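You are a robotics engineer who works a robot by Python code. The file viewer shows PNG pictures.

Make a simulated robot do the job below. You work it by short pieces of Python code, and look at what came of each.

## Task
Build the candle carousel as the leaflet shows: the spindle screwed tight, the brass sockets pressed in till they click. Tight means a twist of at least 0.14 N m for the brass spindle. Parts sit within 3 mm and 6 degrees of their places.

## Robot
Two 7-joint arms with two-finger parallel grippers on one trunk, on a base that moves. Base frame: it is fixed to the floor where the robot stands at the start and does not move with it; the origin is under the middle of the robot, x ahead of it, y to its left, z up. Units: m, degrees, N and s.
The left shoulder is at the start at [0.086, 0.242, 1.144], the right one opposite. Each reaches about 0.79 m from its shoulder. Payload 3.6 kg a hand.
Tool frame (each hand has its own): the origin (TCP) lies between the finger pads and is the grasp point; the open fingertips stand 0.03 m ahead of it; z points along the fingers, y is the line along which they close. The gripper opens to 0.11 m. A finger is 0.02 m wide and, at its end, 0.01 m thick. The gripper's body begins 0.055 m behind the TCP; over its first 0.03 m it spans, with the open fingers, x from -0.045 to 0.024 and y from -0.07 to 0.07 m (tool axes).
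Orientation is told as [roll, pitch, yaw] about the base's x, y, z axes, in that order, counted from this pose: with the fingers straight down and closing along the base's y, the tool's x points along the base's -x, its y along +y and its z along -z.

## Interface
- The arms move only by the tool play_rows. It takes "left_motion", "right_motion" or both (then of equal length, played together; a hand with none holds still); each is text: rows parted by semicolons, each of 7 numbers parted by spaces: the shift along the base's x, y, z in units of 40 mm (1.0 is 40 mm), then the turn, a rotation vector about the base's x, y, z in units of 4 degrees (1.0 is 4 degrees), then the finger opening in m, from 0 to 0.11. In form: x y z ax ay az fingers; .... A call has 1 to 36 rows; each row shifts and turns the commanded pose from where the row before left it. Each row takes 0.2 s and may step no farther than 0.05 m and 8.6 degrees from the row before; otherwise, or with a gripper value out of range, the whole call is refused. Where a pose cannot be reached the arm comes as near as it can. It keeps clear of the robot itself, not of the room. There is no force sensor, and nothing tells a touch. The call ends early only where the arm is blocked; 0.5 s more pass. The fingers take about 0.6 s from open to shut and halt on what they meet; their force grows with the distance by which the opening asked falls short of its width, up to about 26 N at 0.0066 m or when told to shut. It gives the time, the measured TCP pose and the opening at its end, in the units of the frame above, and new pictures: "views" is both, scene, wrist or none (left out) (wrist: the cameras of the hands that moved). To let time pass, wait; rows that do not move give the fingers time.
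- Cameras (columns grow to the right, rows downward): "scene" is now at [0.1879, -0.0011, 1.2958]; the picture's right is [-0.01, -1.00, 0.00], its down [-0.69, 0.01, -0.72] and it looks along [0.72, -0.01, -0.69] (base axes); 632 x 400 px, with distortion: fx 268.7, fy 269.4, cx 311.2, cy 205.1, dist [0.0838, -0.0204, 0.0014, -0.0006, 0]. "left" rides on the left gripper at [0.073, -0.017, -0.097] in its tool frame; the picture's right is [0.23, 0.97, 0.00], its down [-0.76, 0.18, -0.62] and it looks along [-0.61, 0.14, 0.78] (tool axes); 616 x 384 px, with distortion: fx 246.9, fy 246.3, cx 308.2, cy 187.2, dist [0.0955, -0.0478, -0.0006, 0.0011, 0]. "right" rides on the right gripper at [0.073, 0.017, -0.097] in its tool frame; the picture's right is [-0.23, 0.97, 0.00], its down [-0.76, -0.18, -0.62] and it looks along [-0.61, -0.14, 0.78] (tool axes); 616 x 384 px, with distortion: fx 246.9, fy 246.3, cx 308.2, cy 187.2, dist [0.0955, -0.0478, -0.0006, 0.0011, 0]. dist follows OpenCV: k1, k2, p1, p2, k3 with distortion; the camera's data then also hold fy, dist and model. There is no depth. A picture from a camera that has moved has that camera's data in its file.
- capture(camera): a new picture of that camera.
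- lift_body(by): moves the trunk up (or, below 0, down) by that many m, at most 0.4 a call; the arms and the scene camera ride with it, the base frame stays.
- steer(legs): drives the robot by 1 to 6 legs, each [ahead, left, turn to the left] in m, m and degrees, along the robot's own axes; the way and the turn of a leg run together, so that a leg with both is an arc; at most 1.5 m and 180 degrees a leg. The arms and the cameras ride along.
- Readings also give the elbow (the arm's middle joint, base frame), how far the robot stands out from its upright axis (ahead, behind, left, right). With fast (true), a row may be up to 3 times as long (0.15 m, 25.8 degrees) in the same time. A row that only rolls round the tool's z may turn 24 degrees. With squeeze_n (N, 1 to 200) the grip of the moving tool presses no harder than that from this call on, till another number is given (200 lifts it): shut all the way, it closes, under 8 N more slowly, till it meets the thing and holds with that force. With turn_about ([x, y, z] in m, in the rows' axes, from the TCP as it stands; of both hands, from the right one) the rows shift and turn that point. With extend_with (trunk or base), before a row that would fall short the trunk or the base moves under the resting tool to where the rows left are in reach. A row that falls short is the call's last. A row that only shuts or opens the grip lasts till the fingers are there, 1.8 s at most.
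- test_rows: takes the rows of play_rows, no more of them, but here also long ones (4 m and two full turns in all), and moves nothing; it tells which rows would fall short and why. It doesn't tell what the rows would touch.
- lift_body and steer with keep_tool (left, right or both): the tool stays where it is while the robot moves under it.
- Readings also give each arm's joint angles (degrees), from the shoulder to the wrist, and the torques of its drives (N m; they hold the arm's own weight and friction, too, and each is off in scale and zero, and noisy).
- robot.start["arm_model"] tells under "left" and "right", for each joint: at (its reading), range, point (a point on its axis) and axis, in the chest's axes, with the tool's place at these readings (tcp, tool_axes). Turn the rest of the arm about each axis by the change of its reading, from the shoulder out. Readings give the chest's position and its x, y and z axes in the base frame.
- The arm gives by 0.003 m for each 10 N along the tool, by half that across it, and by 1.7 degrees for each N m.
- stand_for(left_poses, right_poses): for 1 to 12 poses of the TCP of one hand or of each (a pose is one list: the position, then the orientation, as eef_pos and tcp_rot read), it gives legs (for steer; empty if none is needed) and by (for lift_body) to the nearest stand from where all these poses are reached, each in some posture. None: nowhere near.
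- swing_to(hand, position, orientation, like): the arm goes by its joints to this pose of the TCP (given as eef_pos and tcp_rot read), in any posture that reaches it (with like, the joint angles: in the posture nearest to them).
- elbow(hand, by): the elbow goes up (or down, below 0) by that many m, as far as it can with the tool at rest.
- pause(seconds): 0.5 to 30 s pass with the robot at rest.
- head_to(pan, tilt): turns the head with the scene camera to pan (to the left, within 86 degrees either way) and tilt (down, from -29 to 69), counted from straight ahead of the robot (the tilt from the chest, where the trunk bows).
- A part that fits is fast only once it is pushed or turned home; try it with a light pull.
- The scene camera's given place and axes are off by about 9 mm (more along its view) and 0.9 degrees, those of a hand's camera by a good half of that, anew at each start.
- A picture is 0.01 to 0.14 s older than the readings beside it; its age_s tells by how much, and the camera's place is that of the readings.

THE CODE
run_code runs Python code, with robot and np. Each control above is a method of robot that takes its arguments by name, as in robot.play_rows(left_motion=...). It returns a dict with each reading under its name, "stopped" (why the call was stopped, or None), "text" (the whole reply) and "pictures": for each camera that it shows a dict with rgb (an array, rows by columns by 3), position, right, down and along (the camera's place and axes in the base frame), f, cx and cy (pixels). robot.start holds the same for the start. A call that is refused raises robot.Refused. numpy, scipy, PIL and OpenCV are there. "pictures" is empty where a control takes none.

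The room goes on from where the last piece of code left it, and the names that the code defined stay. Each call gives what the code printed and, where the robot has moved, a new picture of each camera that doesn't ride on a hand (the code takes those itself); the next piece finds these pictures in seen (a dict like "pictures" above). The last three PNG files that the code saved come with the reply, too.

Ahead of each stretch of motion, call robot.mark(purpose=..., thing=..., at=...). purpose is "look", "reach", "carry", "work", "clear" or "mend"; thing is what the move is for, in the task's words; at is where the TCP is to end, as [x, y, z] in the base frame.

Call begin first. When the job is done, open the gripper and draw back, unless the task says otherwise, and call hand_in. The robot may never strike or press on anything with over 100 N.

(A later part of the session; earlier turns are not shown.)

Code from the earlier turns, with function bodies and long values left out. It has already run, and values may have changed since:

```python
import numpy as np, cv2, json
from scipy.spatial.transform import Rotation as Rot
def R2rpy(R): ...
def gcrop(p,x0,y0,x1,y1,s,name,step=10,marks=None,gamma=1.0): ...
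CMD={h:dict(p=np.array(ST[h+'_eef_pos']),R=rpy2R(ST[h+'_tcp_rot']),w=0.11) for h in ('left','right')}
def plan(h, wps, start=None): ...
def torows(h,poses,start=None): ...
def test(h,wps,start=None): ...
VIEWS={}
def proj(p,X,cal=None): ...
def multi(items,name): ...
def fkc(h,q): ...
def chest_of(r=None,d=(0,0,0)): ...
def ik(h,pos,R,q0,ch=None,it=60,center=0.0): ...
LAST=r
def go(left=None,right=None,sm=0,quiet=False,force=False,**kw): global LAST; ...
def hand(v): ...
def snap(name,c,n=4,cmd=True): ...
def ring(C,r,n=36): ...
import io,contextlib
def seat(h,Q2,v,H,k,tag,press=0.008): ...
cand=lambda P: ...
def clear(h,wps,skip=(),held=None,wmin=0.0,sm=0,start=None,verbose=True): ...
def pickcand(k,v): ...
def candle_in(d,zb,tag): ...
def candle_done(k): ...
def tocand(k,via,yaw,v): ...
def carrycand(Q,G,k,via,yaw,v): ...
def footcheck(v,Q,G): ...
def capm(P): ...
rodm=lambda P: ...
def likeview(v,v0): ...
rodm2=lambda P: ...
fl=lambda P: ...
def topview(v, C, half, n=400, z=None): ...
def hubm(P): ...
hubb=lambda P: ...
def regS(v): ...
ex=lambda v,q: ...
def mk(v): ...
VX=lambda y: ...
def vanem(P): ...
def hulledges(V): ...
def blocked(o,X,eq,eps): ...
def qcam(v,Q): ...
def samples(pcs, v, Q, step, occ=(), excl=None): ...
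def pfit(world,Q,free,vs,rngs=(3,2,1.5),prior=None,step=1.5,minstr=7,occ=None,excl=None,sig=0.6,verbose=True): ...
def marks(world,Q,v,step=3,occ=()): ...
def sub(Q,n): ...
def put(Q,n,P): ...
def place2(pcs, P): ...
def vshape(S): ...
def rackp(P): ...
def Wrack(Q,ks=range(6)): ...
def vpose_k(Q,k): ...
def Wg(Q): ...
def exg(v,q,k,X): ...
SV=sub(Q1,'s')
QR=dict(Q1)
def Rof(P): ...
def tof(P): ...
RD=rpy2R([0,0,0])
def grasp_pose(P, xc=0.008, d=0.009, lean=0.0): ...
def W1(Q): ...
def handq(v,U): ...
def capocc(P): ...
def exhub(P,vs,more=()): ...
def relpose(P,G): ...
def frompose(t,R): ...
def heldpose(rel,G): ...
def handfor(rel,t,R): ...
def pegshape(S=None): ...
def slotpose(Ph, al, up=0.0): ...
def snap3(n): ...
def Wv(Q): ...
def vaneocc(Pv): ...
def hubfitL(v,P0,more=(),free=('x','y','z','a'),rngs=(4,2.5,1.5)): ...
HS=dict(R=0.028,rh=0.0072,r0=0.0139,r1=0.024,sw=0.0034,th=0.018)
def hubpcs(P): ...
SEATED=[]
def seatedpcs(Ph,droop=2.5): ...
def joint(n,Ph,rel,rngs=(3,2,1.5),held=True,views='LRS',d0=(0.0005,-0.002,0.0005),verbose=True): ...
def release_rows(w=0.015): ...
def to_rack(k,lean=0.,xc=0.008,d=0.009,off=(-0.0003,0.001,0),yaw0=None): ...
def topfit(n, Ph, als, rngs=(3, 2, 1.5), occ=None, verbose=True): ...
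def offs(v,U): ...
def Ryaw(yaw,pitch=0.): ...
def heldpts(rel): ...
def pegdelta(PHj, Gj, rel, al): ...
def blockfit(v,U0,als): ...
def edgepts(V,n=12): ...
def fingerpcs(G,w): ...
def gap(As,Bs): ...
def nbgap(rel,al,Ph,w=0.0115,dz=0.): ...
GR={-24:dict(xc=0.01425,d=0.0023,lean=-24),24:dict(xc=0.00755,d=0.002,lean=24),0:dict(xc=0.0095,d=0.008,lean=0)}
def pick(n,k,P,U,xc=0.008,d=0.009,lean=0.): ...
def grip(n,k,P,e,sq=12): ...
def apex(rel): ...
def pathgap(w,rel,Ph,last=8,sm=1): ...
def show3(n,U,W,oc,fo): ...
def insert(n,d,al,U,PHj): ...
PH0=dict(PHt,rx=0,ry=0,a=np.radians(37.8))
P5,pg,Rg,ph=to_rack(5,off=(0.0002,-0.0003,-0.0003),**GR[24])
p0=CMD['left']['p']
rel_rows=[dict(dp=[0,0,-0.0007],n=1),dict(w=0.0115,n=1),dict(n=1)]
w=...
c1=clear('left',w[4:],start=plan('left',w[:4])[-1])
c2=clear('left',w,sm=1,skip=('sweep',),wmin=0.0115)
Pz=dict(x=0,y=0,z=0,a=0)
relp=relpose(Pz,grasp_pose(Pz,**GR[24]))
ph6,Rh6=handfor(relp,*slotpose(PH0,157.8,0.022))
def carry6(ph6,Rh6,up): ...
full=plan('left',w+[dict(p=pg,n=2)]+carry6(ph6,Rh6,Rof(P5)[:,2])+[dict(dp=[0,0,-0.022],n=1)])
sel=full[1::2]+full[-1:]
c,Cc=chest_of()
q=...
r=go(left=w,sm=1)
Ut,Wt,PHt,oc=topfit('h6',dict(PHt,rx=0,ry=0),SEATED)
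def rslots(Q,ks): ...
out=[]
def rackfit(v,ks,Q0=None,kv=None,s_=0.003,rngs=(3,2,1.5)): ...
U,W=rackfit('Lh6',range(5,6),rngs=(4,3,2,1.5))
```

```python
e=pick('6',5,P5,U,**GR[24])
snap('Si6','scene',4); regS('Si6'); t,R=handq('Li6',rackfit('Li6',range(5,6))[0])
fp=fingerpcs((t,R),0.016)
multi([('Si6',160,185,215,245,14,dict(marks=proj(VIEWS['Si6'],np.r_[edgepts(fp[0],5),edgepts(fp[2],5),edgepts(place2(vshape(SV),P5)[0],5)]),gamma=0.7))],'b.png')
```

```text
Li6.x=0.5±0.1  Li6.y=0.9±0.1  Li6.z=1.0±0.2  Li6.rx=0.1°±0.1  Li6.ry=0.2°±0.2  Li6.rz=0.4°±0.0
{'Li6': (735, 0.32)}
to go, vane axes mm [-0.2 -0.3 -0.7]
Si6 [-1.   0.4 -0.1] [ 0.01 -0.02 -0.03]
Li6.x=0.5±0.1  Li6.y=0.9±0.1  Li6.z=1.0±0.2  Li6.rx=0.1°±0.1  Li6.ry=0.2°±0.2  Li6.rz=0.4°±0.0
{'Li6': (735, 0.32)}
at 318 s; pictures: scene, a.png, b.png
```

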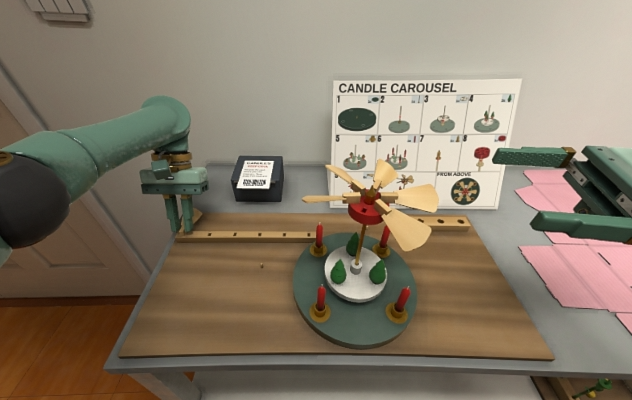

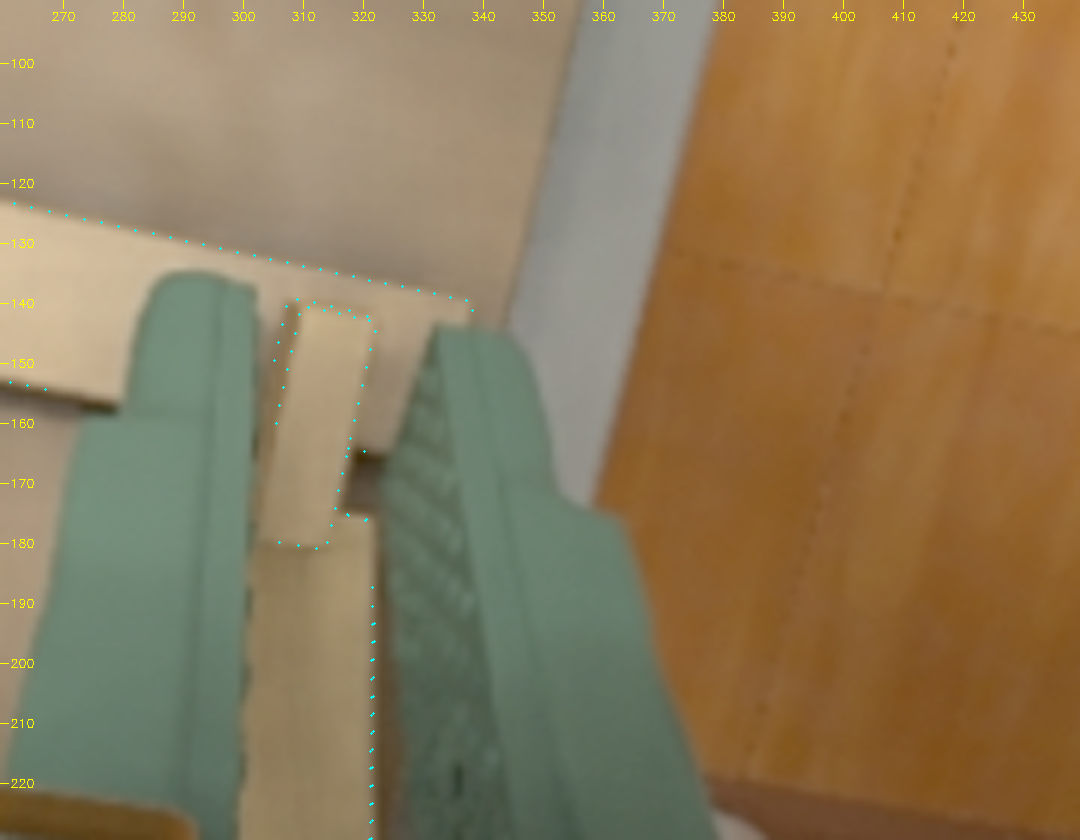

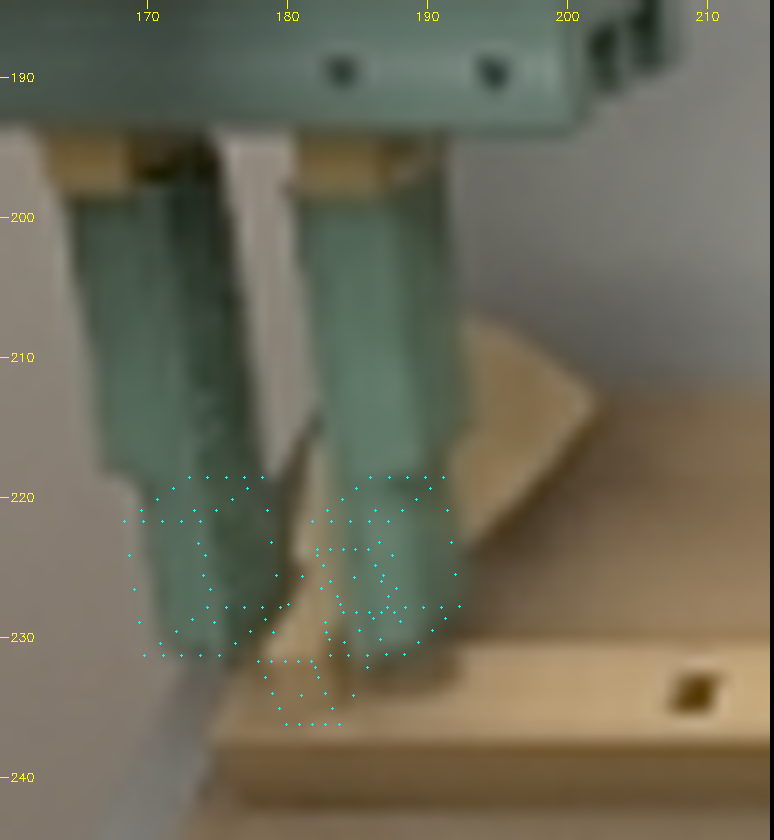

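```python
REL=grip('6',5,P5,e); apex(REL)
PH0=dict(PHt,rx=0,ry=0,a=np.radians(37.8),y=-0.0114); al=157.8; print(nbgap(REL,al,PH0))
ph,Rh=handfor(REL,*slotpose(PH0,al,0.022)); ph=ph+np.array([-0.001,0.002,0.0005]); print(ph,R2rpy(Rh))
w=carry6(ph,Rh,Rof(P5)[:,2])
c1=clear('left',w[:-4],held=heldpts(REL),skip=('base',),sm=0); c2=clear('left',w,held=heldpts(REL),skip=('base','sweep'),sm=1); test('left',w+[dict(dp=[0,0,-0.022],n=2)])
g=pathgap(w,REL,PH0); print([float(x) for x in g])
```

```text
t 319.5 stopped None chest [0.1212, 0.0282, 1.1463]
  left [0.6101 0.3565 0.866 ] [-0.05 26.31  6.8 ] w 0.0072 err mm [2.92 0.03 1.53] deg [-0.02 -0.2   0.09] | reading-cam [-2.4 -0.8  0.6] 
     q [92.0, 15.0, -96.6, 26.2, 147.4, -131.5, 59.5] tau [18.3, 0.93, 2.72, 0.38, 0.16, -0.23, -0.03] ["left joints allow a turn about the tool's z of: [240.0, -120.0]"]
Li6g.x=-0.1±0.1  Li6g.y=1.5±0.1  Li6g.z=2.7±0.4  Li6g.rx=0.3°±0.1  Li6g.ry=0.0°±0.2  Li6g.rz=0.4°±0.0
{'Li6g': (615, 0.16)}
in hand [ 0.0065 -0.0007  0.0318] [ -0.21 -23.97  -0.49]
fingertip corners on the vane, mm [[16.0, -4.3], [-1.9, 3.6]]
{'neighbours': np.float64(1.6), 'cap': np.float64(4.1), 'own_blade': np.float64(2.1)}
[0.4955 0.0028 1.0895] [  0.      23.9728 157.8   ]
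clearance [('sweep', 15, 15), ('captip', 21, 18), ('cap', 31, 18), ('hub', 44, 18)] of 19
clearance [('hub', 9, 22), ('cap', 9, 22), ('captip', 12, 22), ('rod', 14, 22)] of 23
25 rows: every row is in reach
[27.0, 26.9, 24.6, 22.5, 20.2, 9.2, 6.1, 5.9]
at 320 s; pictures: scene, b.png
```

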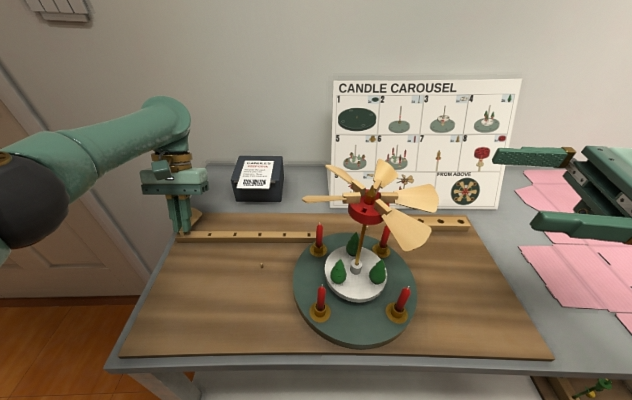

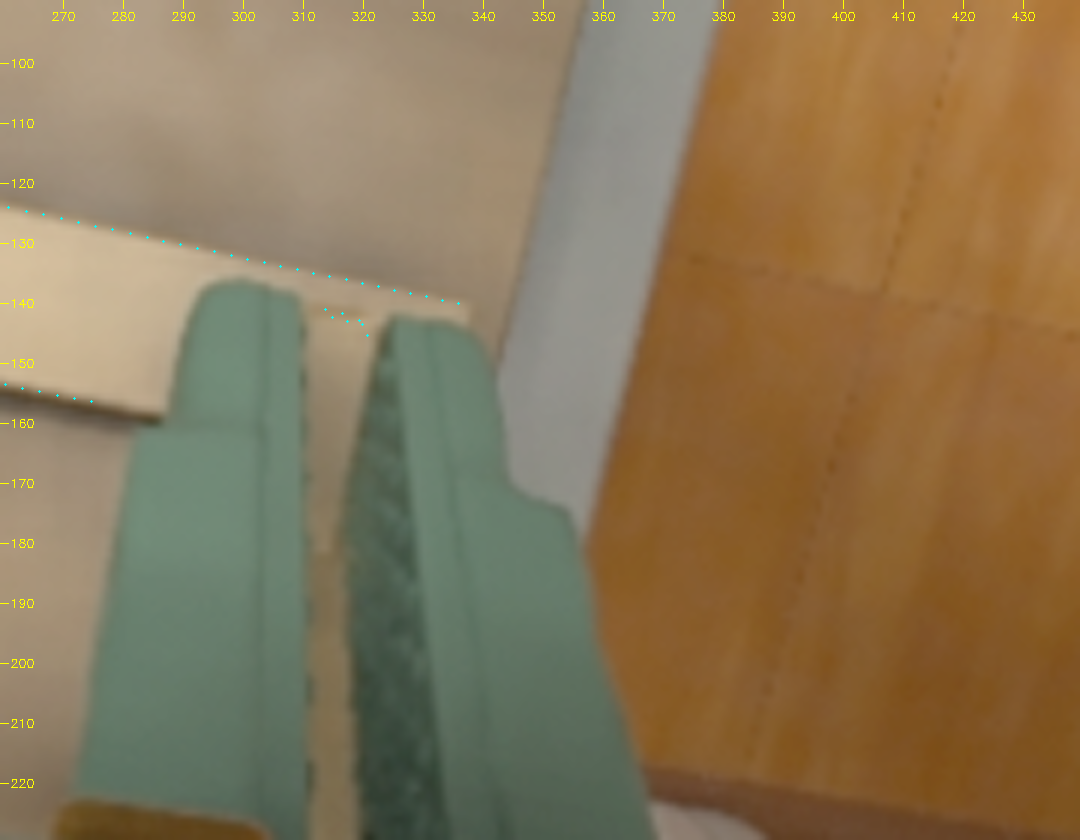

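```python
snap('Si6g','scene',4)
def track(v0,v1,pts,win=21):
    a=cv2.cvtColor(VIEWS[v0]['rgb'],cv2.COLOR_RGB2GRAY); b=cv2.cvtColor(VIEWS[v1]['rgb'],cv2.COLOR_RGB2GRAY); p=np.array(pts,np.float32)
    q,st,er=cv2.calcOpticalFlowPyrLK(a,b,p,None,winSize=(win,win),maxLevel=1,criteria=(3,50,0.001)); return q-p
t6,R6=handq('Li6',rackfit('Li6',range(5,6))[0])
X=np.array([s.mean(0) for s in rslots(QR,range(5))]); uv=proj(VIEWS['Li6'],X); ok=(uv[:,0]>12)&(uv[:,1]>12); print(uv[ok].round(1)); print(track('Li6','Li6g',uv[ok]).round(2))
print('board edge',track('Li6','Li6g',[[352,105],[372,105],[365,140]]).round(2))
print('scene: body',track('Si6','Si6g',[[184,189],[195,190],[201,188],[160,165]],11).round(2),'rack',track('Si6','Si6g',[[209,234],[235,234],[176,238]],11).round(2))
multi([('Si6',160,185,215,245,12,dict(gamma=0.7)),('Si6g',160,185,215,245,12,dict(gamma=0.7))],'b.png')
```

```text
Li6.x=0.5±0.1  Li6.y=0.9±0.1  Li6.z=1.0±0.2  Li6.rx=0.1°±0.1  Li6.ry=0.2°±0.2  Li6.rz=0.4°±0.0
{'Li6': (735, 0.32)}
[[ 21.5  89.9]
 [128.7 111.1]
 [227.5 131.5]]
[[-0.86  0.61]
 [-0.7   0.65]
 [-0.19  0.68]]
board edge [[ -0.81   6.99]
 [  2.24  -7.16]
 [  3.95 -14.44]]
scene: body [[ 0.01  0.85]
 [-0.02  0.7 ]
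 [ 0.1   0.39]
 [-1.81  0.77]] rack [[ 0.09 -0.  ]
 [ 0.03  0.  ]
 [ 0.99  0.16]]
at 320 s; pictures: b.png
```

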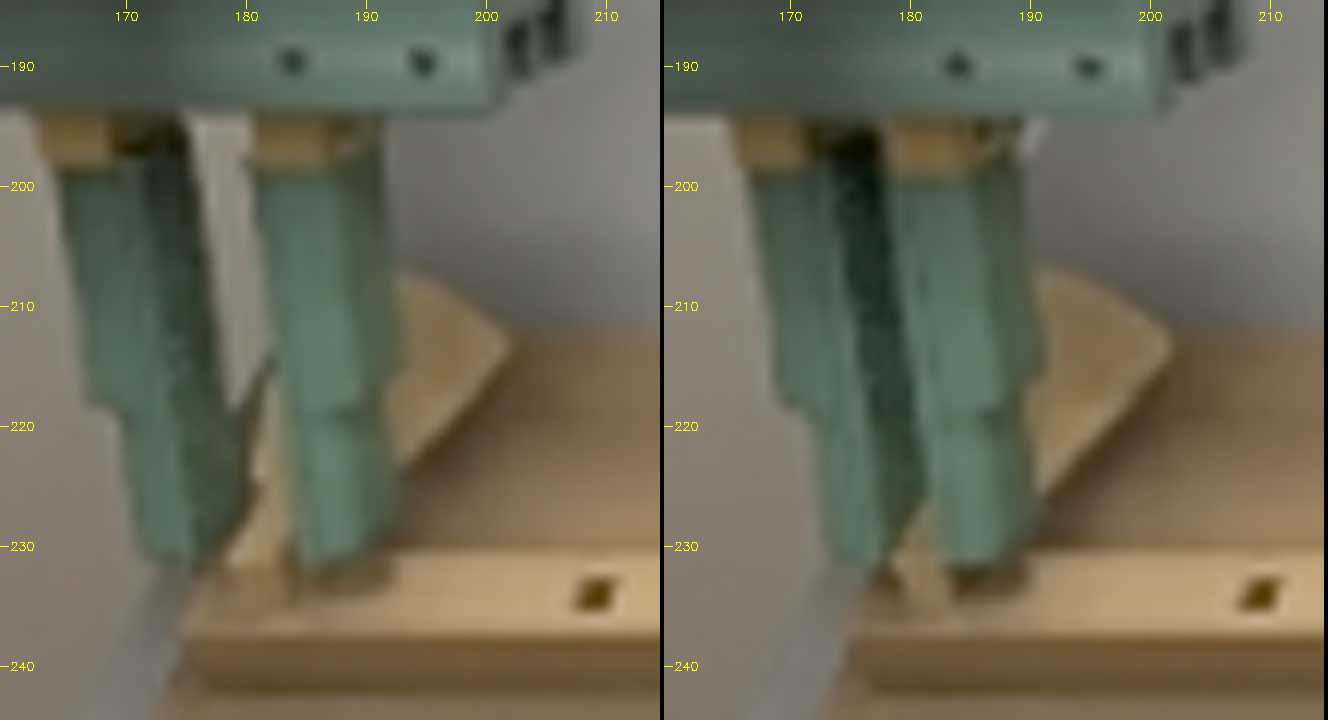

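```python
G6=(t6+np.array([-0.0003,-0.0002,-0.0006]),R6); rel=relpose(P5,G6)
REL=(np.array([rel[0][0],0,rel[0][2]]),RD.T@Rot.from_euler('y',-24,degrees=True).as_matrix()); apex(REL); print(nbgap(REL,al,PH0))
ph,Rh=handfor(REL,*slotpose(PH0,al,0.022)); ph=ph+np.array([-0.001,0.002,0.0005]); print(ph,R2rpy(Rh))
w=carry6(ph,Rh,Rof(P5)[:,2])
c1=clear('left',w[:-4],held=heldpts(REL),skip=('base',),sm=0); c2=clear('left',w,held=heldpts(REL),skip=('base','sweep'),sm=1)
assert c1>0.008 and c2>0.004
robot.mark(purpose='carry',thing='vane',at=(ph-[0,0,0.022]).round(4).tolist())
r=go(left=w,sm=1,fast=True)
snap('Ly6','left',4); snap('Sy6','scene',4); snap('Ry6','right',4); likeview('Ry6','Rp1')
multi([('Ly6',200,20,440,240,3.5,dict(gamma=0.7)),('Ry6',220,40,410,170,4.5,dict(gamma=0.8))],'a.png')
multi([('Sy6',260,110,480,360,4,dict(gamma=0.8))],'b.png')
```

```text
fingertip corners on the vane, mm [[16.3, -5.8], [-1.7, 2.1]]
{'neighbours': np.float64(0.6), 'cap': np.float64(4.3), 'own_blade': np.float64(1.2)}
[0.4952 0.0029 1.088 ] [  0.   24.  157.8]
clearance [('sweep', 16, 15), ('captip', 21, 18), ('cap', 31, 18), ('hub', 44, 18)] of 19
clearance [('hub', 9, 22), ('cap', 9, 22), ('captip', 12, 22), ('rod', 14, 22)] of 23
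t 324.4 stopped None chest [0.1211, 0.0282, 1.1466]
  left [0.4958 0.0035 1.0892] [ -0.08  23.78 157.49] w 0.0072 err mm [0.59 0.59 1.19] deg [ 0.15  0.17 -0.28] | reading-cam [ 0.1 -0.6 -0.4] 
     q [96.3, 1.3, -63.3, 104.9, 121.5, -138.8, -62.5] tau [14.02, 0.01, 7.11, 1.0, -0.38, -0.1, 0.03] ["left joints allow a turn about the tool's z of: [120.0, -300.0]"]
at 324 s; pictures: scene, a.png, b.png
```

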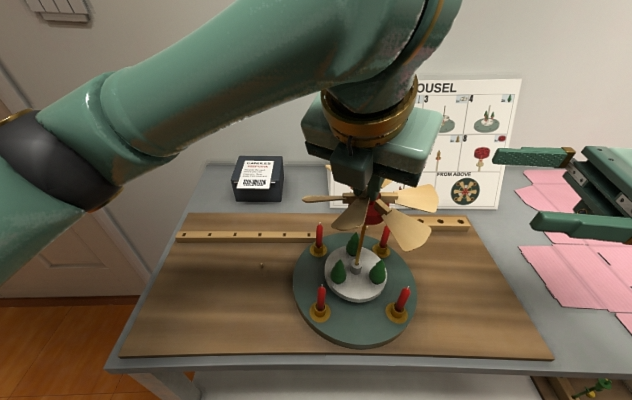

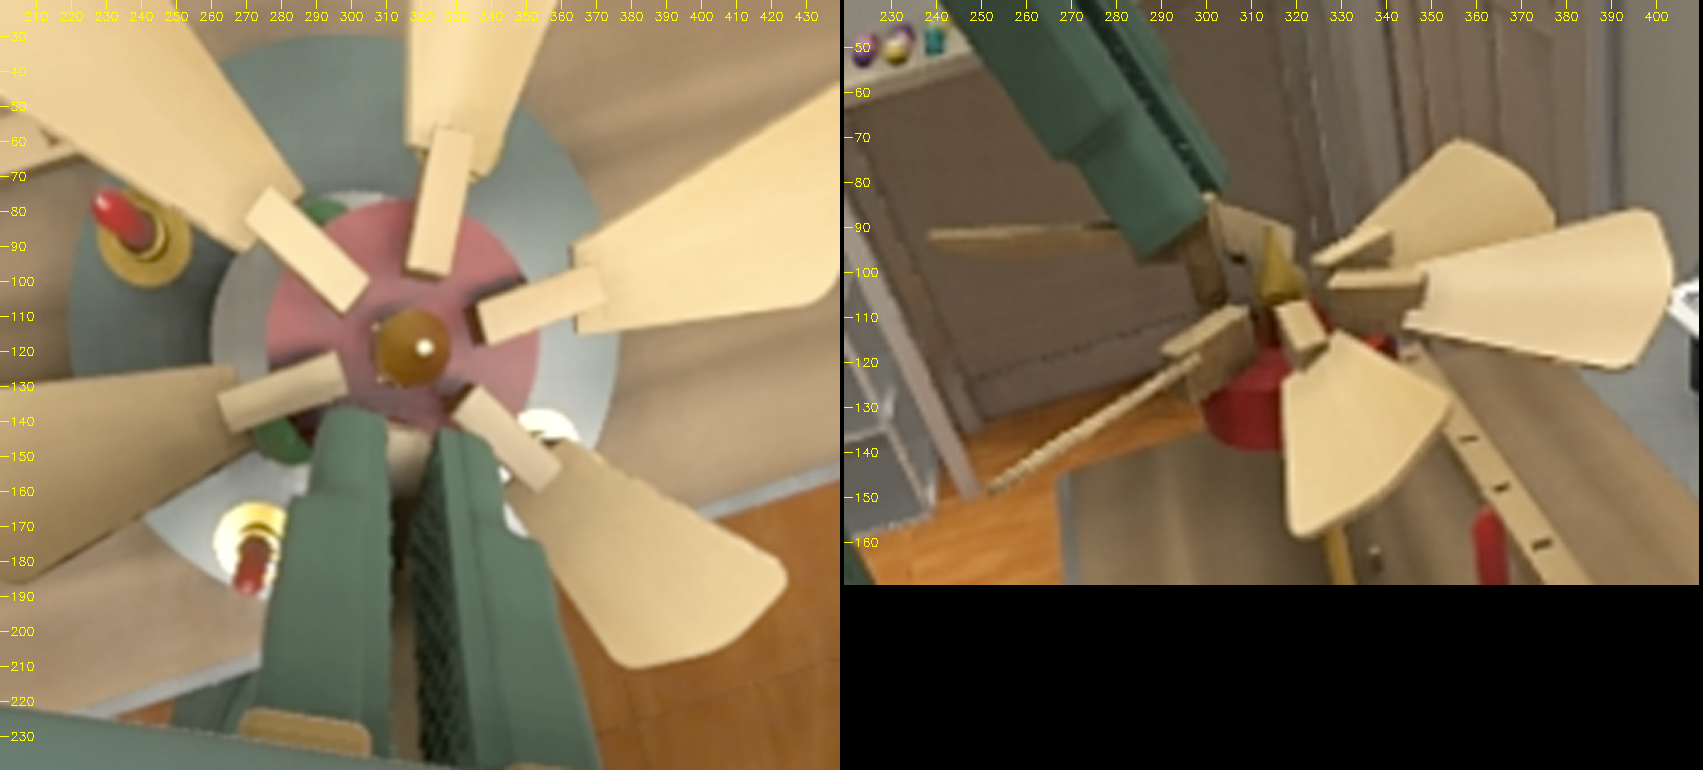

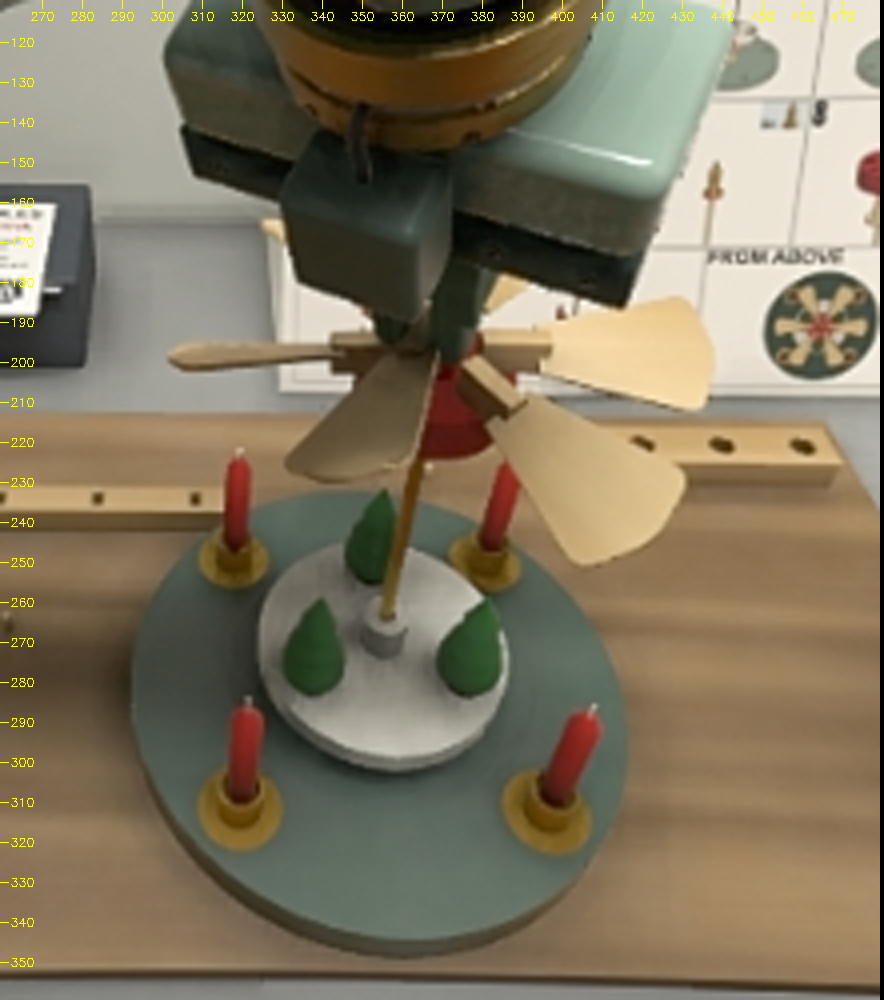

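```python
regS('Sy6')
def joint2(n,Ph,rel,rngs=(3,2,1.5),d0=(0.0005,-0.002,0.0),verbose=True):
    L='L'+n; vs=[c+n for c in 'LRS']; U={}; put(U,'h',{k:Ph.get(k,0.) for k in('x','y','z','a','rx','ry')})
    for c,x in zip(('x','y','z','rx','ry','rz'),list(d0)+[0,0,0]): U[f'{L}.{c}']=x
    U.update({'q.ry':0.,'q.z':0.,'n.dr':0.0003}); H0=hand(L); w=VIEWS[L]['w']; sh=vshape(SV)+pegshape(); sh0=vshape(SV)
    def G(Q):
        dR=Rot.from_rotvec([Q[L+'.rx'],Q[L+'.ry'],Q[L+'.rz']]).as_matrix(); return H0[0]+np.array([Q[L+'.x'],Q[L+'.y'],Q[L+'.z']]),dR@H0[1]
    def vp(Q):
        P=heldpose(rel,G(Q)); c=np.array([0.012,0,-0.003]); R0=Rof(P); R1=R0@Rot.from_euler('y',Q['q.ry']).as_matrix(); return frompose(tof(P)+R0@(c+[0,0,Q['q.z']])-R1@c,R1)
    def W(Q):
        Ph=dict(HS,**sub(Q,'h')); out=place2(sh,vp(Q))+hubpcs(Ph)[:1]
        for a_ in SEATED:
            t,R=slotpose(Ph,np.degrees(Ph['a'])+a_,0.0007); out+=place2(sh0,frompose(t+R@[Q['n.dr'],0,0],R@Rot.from_euler('y',0.035).as_matrix()))
        return out
    pri={f'{L}.{c}':(x,0.003) for c,x in zip('xyz',d0)}; pri.update({f'{L}.{c}':(0,np.radians(0.25)) for c in('rx','ry','rz')})
    pri.update({'h.rx':(Ph.get('rx',0),0.02),'h.ry':(Ph.get('ry',0),0.02),'q.ry':(0,0.01),'q.z':(0,0.001),'h.z':(1.0268,0.0005),'h.x':(0.5265,0.001),'h.y':(-0.0114,0.001)})
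    fr=['h.x','h.y','h.z','h.a','h.rx','h.ry','n.dr','q.ry','q.z']+[f'{L}.{c}' for c in('x','y','z','rx','ry','rz')]
    for g in rngs:
        Ph=dict(HS,**sub(U,'h')); oc=[np.concatenate([ring(tof(Ph)+[0,0,z],r,16) for z,r in((0.0003,0.0068),(0.016,0.0068),(0.031,0.001))])]; t,R=G(U)
        fo=fingerpcs(G(U),w+0.0005)+[np.array([[x,y,z] for x in(-0.046,0.025) for y in(-0.06,0.06) for z in(-0.054,-0.12)])@R.T+t]
        U,M=pfit(W,U,fr,vs,rngs=(g,),prior=pri,step=1.2,occ={v:oc+(fo if v!=L else []) for v in vs},verbose=verbose and g==rngs[-1],excl=lambda v,q,k,X:(v==L and k<3) or (k>3 and k%2==1))
    return U,W,dict(HS,**sub(U,'h')),vp(U),oc,fo,G(U)
U,W,PHj,Pvj,oc,fo,Gj=joint2('y6',dict(PHt,a=np.radians(37.8)),REL,rngs=(4,3,2,1.5))
REL2=relpose(Pvj,Gj); d,dy=pegdelta(PHj,Gj,REL,al); d2,_=pegdelta(PHj,Gj,REL2,al); apex(REL2)
multi([('Ly6',255,50,385,170,6,dict(marks=marks(W,U,'Ly6',2,oc),gamma=0.8)),('Ry6',230,65,335,145,8,dict(marks=marks(W,U,'Ry6',2,oc+fo),gamma=0.7))],'a.png')
```

```text
Sy6 [-0.7  0.2 -0.5] [ 0.02 -0.01 -0.04]
h.x=526.1±0.1  h.y=-11.3±0.2  h.z=1027.2±0.1  h.a=37.7°±0.2  h.rx=-0.2°±0.2  h.ry=0.5°±0.2  n.dr=0.4±0.1  q.ry=-0.8°±0.3  q.z=2.9±0.4  Ly6.x=0.9±0.2  Ly6.y=-1.7±0.2  Ly6.z=-0.6±0.3  Ly6.rx=0.4°±0.2  Ly6.ry=0.3°±0.2  Ly6.rz=-0.2°±0.1
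{'Ly6': (450, 0.33), 'Ry6': (208, 0.37), 'Sy6': (195, 0.32)}
to the seat mm [ -0.   -0.4 -21.2] deg [-0.6  0.2  0.1]
to the seat mm [  0.2  -0.5 -23.9] deg [-0.9 -0.5  0.1]
fingertip corners on the vane, mm [[16.2, -8.8], [-1.6, -0.6]]
at 324 s; pictures: a.png
```

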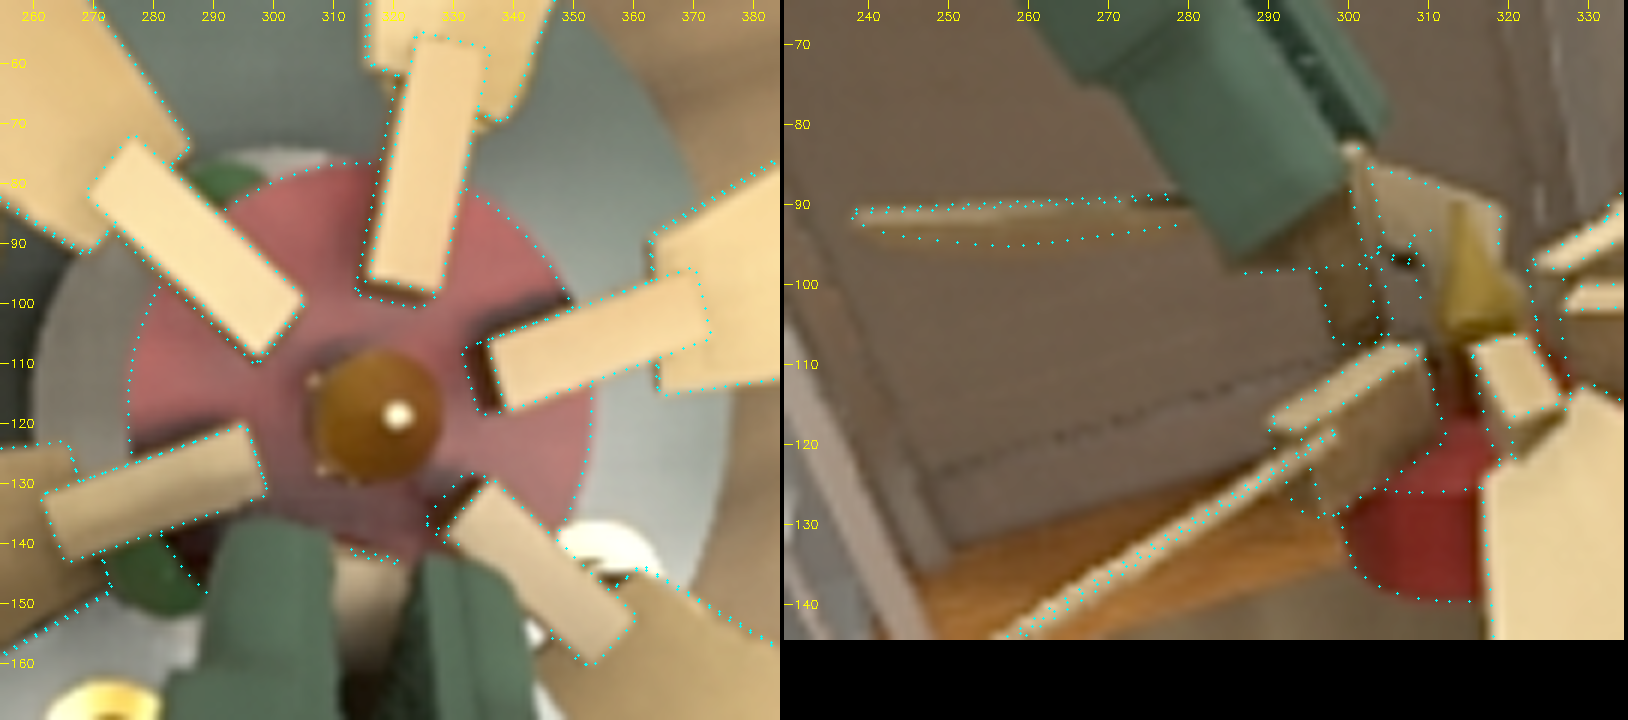

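```python
REL=(np.array([REL2[0][0],0,REL2[0][2]]),REL[1]); apex(REL); print(nbgap(REL,al,PH0),nbgap(REL,al,PH0,w=0.0078))
p1=CMD['left']['p']+[0.0,-0.0004,0]; D=0.0239
r=go(left=[dict(p=p1-[0,0,x],n=1) for x in (D-0.016,D-0.012,D-0.008,D-0.004,D-0.0025)])
snap3('z6')
U,W,PHj,Pvj,oc,fo,Gj=joint2('z6',PHj,REL,d0=offs('Ly6',U))
d,dy=pegdelta(PHj,Gj,relpose(Pvj,Gj),al); print('finger gap to neighbours, shut and open',gap(fingerpcs(Gj,0.0078),seatedpcs(PHj)),gap(fingerpcs(Gj,0.0115),seatedpcs(PHj)))
multi([('Lz6',270,95,365,175,8,dict(gamma=0.8)),('Rz6',240,70,340,150,8,dict(marks=marks(W,U,'Rz6',3,oc+fo),gamma=0.7))],'a.png')
```

```text
fingertip corners on the vane, mm [[16.3, -8.6], [-1.6, -0.6]]
{'neighbours': np.float64(-1.2), 'cap': np.float64(4.4), 'own_blade': np.float64(0.0)} {'neighbours': np.float64(-0.9), 'cap': np.float64(4.0), 'own_blade': np.float64(0.0)}
t 325.8 stopped None chest [0.121, 0.0281, 1.1467]
  left [0.497  0.0026 1.0681] [ -0.17  23.86 157.54] w 0.0072 err mm [1.8  0.04 1.53] deg [ 0.2   0.07 -0.2 ] | reading-cam [-1.3  0.5 -0. ] 
     q [93.0, 1.6, -64.3, 106.2, 117.9, -138.1, -63.3] tau [13.53, -0.49, 7.25, 1.23, -0.41, -0.18, -0.04] ["left joints allow a turn about the tool's z of: [120.0, -310.0]"]
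Sz6 [-0.7  0.3 -0.7] [ 0.   -0.01 -0.03]
h.x=526.0±0.1  h.y=-10.9±0.2  h.z=1026.8±0.1  h.a=36.3°±0.2  h.rx=-0.4°±0.2  h.ry=0.0°±0.2  n.dr=0.4±0.0  q.ry=0.5°±0.4  q.z=1.2±0.5  Lz6.x=1.0±0.2  Lz6.y=-1.3±0.2  Lz6.z=-1.5±0.3  Lz6.rx=0.6°±0.2  Lz6.ry=-0.0°±0.2  Lz6.rz=-0.1°±0.2
{'Lz6': (557, 0.3), 'Rz6': (179, 0.38), 'Sz6': (122, 0.34)}
to the seat mm [-0.3  0.3 -3.5] deg [-0.7  0.5 -1.4]
finger gap to neighbours, shut and open 0.2 -0.1
at 326 s; pictures: scene, a.png
```

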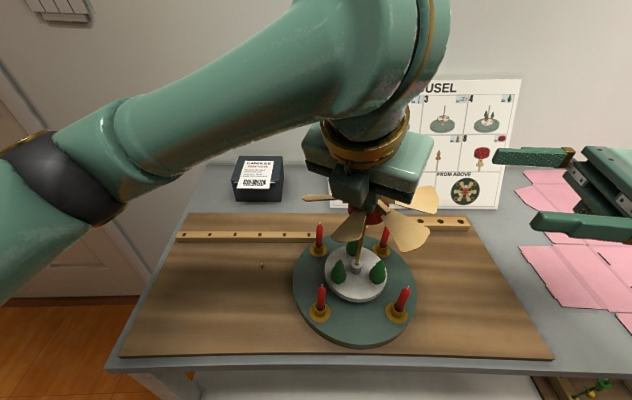

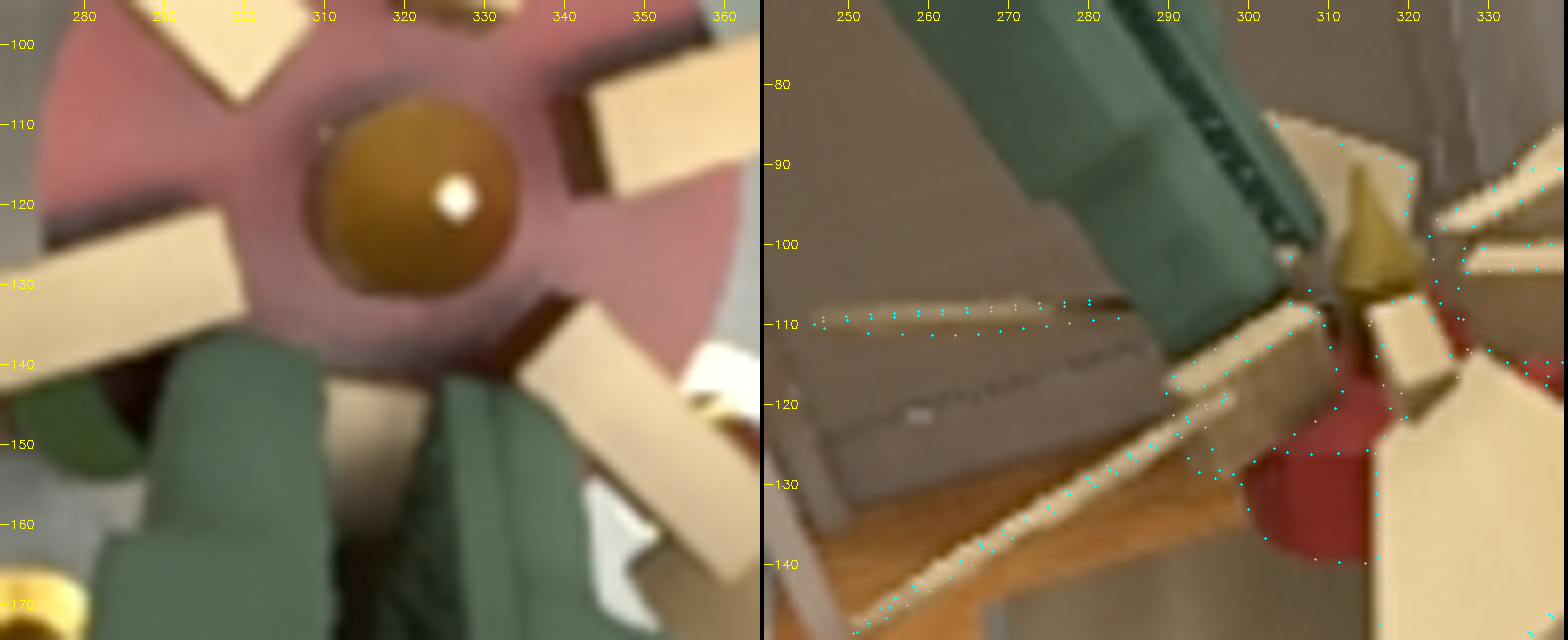

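```python
r=go(left=[dict(dp=[0,0,-0.0017],n=1),dict(dp=[0,0,-0.0014],n=1)])
snap3('z7')
U,W,PHj,Pvj,oc,fo,Gj=joint2('z7',PHj,REL,d0=offs('Lz6',U))
d,dy=pegdelta(PHj,Gj,relpose(Pvj,Gj),al)
multi([('Lz7',270,95,365,175,8,dict(gamma=0.8)),('Rz7',240,70,340,150,8,dict(marks=marks(W,U,'Rz7',3,oc+fo),gamma=0.7))],'a.png')
```

```text
t 326.3 stopped None chest [0.1209, 0.0282, 1.1467]
  left [0.4953 0.003  1.0672] [ -0.13  23.95 157.61] w 0.0072 err mm [0.14 0.48 3.7 ] deg [ 0.13  0.   -0.13] | reading-cam [ 1.1 -1.1  0.8] 
     q [92.8, 1.6, -64.3, 106.4, 117.4, -138.0, -63.2] tau [12.24, -0.44, 5.32, 1.09, 0.12, 0.21, -0.04] ["left joints allow a turn about the tool's z of: [120.0, -310.0]"]
Sz7 [-0.4  0.4 -0.8] [ 0.01 -0.01 -0.09]
h.x=526.2±0.1  h.y=-11.5±0.2  h.z=1026.7±0.1  h.a=36.3°±0.2  h.rx=-0.6°±0.2  h.ry=-1.7°±0.2  n.dr=0.3±0.0  q.ry=0.5°±0.4  q.z=0.3±0.5  Lz7.x=1.1±0.1  Lz7.y=-1.8±0.2  Lz7.z=0.9±0.3  Lz7.rx=0.4°±0.2  Lz7.ry=-0.1°±0.2  Lz7.rz=-0.1°±0.2
{'Lz7': (482, 0.3), 'Rz7': (186, 0.4), 'Sz7': (122, 0.34)}
to the seat mm [-0.2  0.2 -2.5] deg [-0.8 -1.2 -1.3]
at 326 s; pictures: scene, a.png
```

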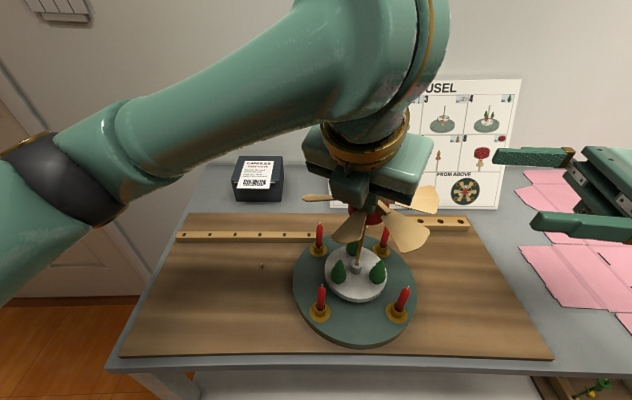

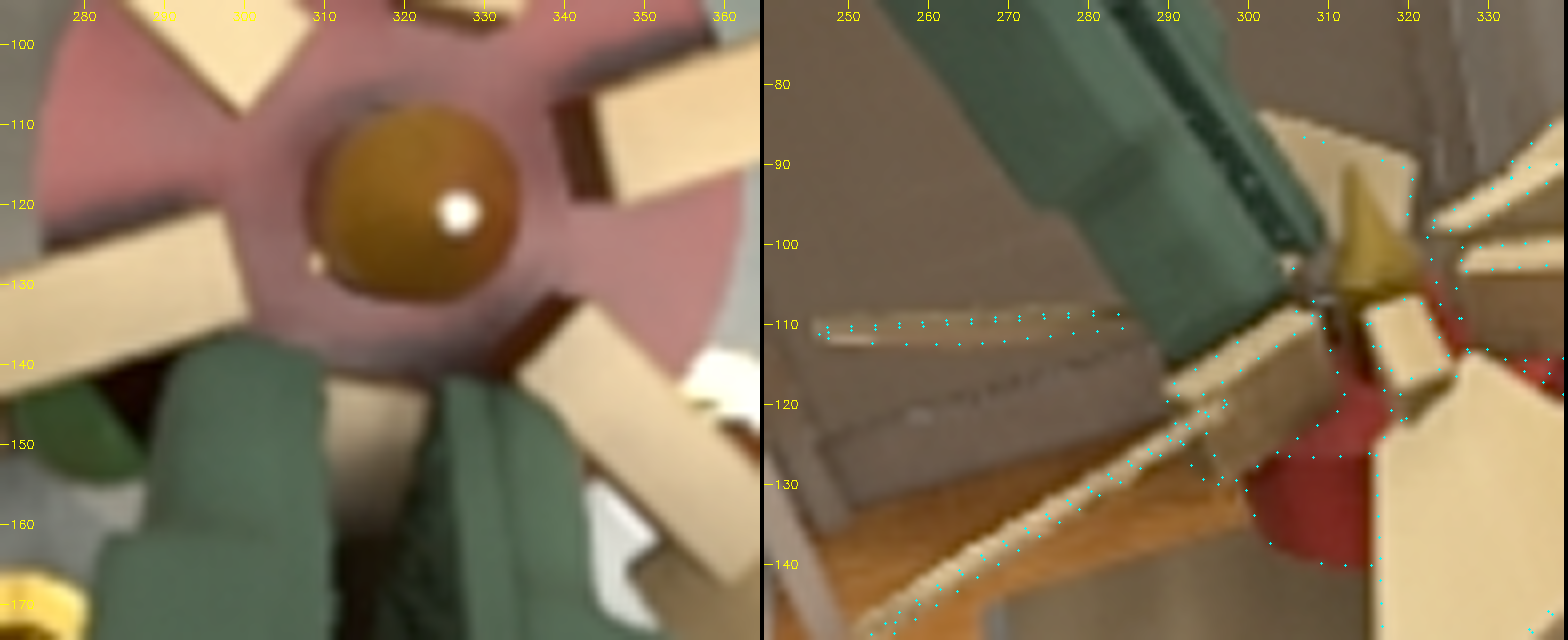

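```python
p0=CMD['left']['p'].copy()
robot.mark(purpose='clear',thing='vane',at=[float(p0[0]),float(p0[1]),float(p0[2]+0.03)])
r=go(left=[dict(dp=[0,0,0.0016],n=1),dict(w=0.0108,n=1),dict(n=1)],quiet=True); print(r['left_width']); assert r['left_width']>0.0098
snap('Lk0','left',2)
r=go(left=[dict(dp=[0,0,0.003],n=1),dict(dp=[0,0,0.008],n=1),dict(dp=[0,0,0.016],n=1)])
snap3('k1'); SEATED.append(120)
t,R=hand('Lk1'); t=t+np.array([0.001,-0.0018,0.0005]); fo=fingerpcs((t,R),0.0108)+[np.array([[x,y,z] for x in(-0.046,0.025) for y in(-0.06,0.06) for z in(-0.054,-0.12)])@R.T+t]
Ut,Wt,PHt,oc=topfit('k1',dict(PHj,rx=0,ry=0),SEATED,occ=fo)
multi([('Lk0',270,95,365,175,5,dict(gamma=0.8)),('Rk1',240,70,360,150,9,dict(marks=marks(Wt,Ut,'Rk1',3,oc),gamma=0.7))],'a.png')
multi([('Sk1',295,160,445,270,6,dict(gamma=0.7)),('Lk1',255,60,385,180,5,dict(gamma=0.8))],'b.png')
```

```text
0.011
t 328.1 stopped None chest [0.1209, 0.028, 1.1467]
  left [0.4956 0.0018 1.0938] [ -0.11  24.04 157.46] w 0.0109 err mm [ 0.39 -0.74  1.76] deg [ 0.08 -0.08 -0.29] | reading-cam [ 0.8 -0.8 -2. ] 
     q [97.6, 1.5, -63.7, 104.6, 121.5, -137.6, -62.9] tau [14.53, -0.36, 7.3, 0.48, -0.26, -0.18, -0.01] ["left joints allow a turn about the tool's z of: [120.0, -300.0]"]
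Sk1 [-0.8  0.3 -0.3] [ 0.02 -0.   -0.04]
h.x=526.6±0.2  h.y=-12.4±0.2  h.z=1026.6±0.2  h.a=36.3°±0.5  h.rx=-0.1°±0.3  h.ry=-0.5°±0.3  n0.up=1.7±0.3  n0.dr=0.3±0.2  n0.ry=0.8°±0.5  n0.a=1.1°±0.8  n1.up=0.7±0.3  n1.dr=0.6±0.2  n1.ry=1.4°±0.5  n1.a=-0.2°±0.6  n2.up=1.9±0.4  n2.dr=0.7±0.4  n2.ry=5.3°±0.6  n2.a=0.8°±0.8  n3.up=1.9±0.4  n3.dr=0.1±0.5  n3.ry=1.5°±0.4  n3.a=-0.3°±0.7  n4.up=1.7±0.4  n4.dr=0.3±0.3  n4.ry=1.7°±0.5  n4.a=0.3°±0.6  n5.up=0.9±0.3  n5.dr=0.1±0.3  n5.ry=5.6°±0.5  n5.a=0.2°±0.6
{'Rk1': (384, 0.3), 'Sk1': (453, 0.34)}
at 328 s; pictures: scene, a.png, b.png
```

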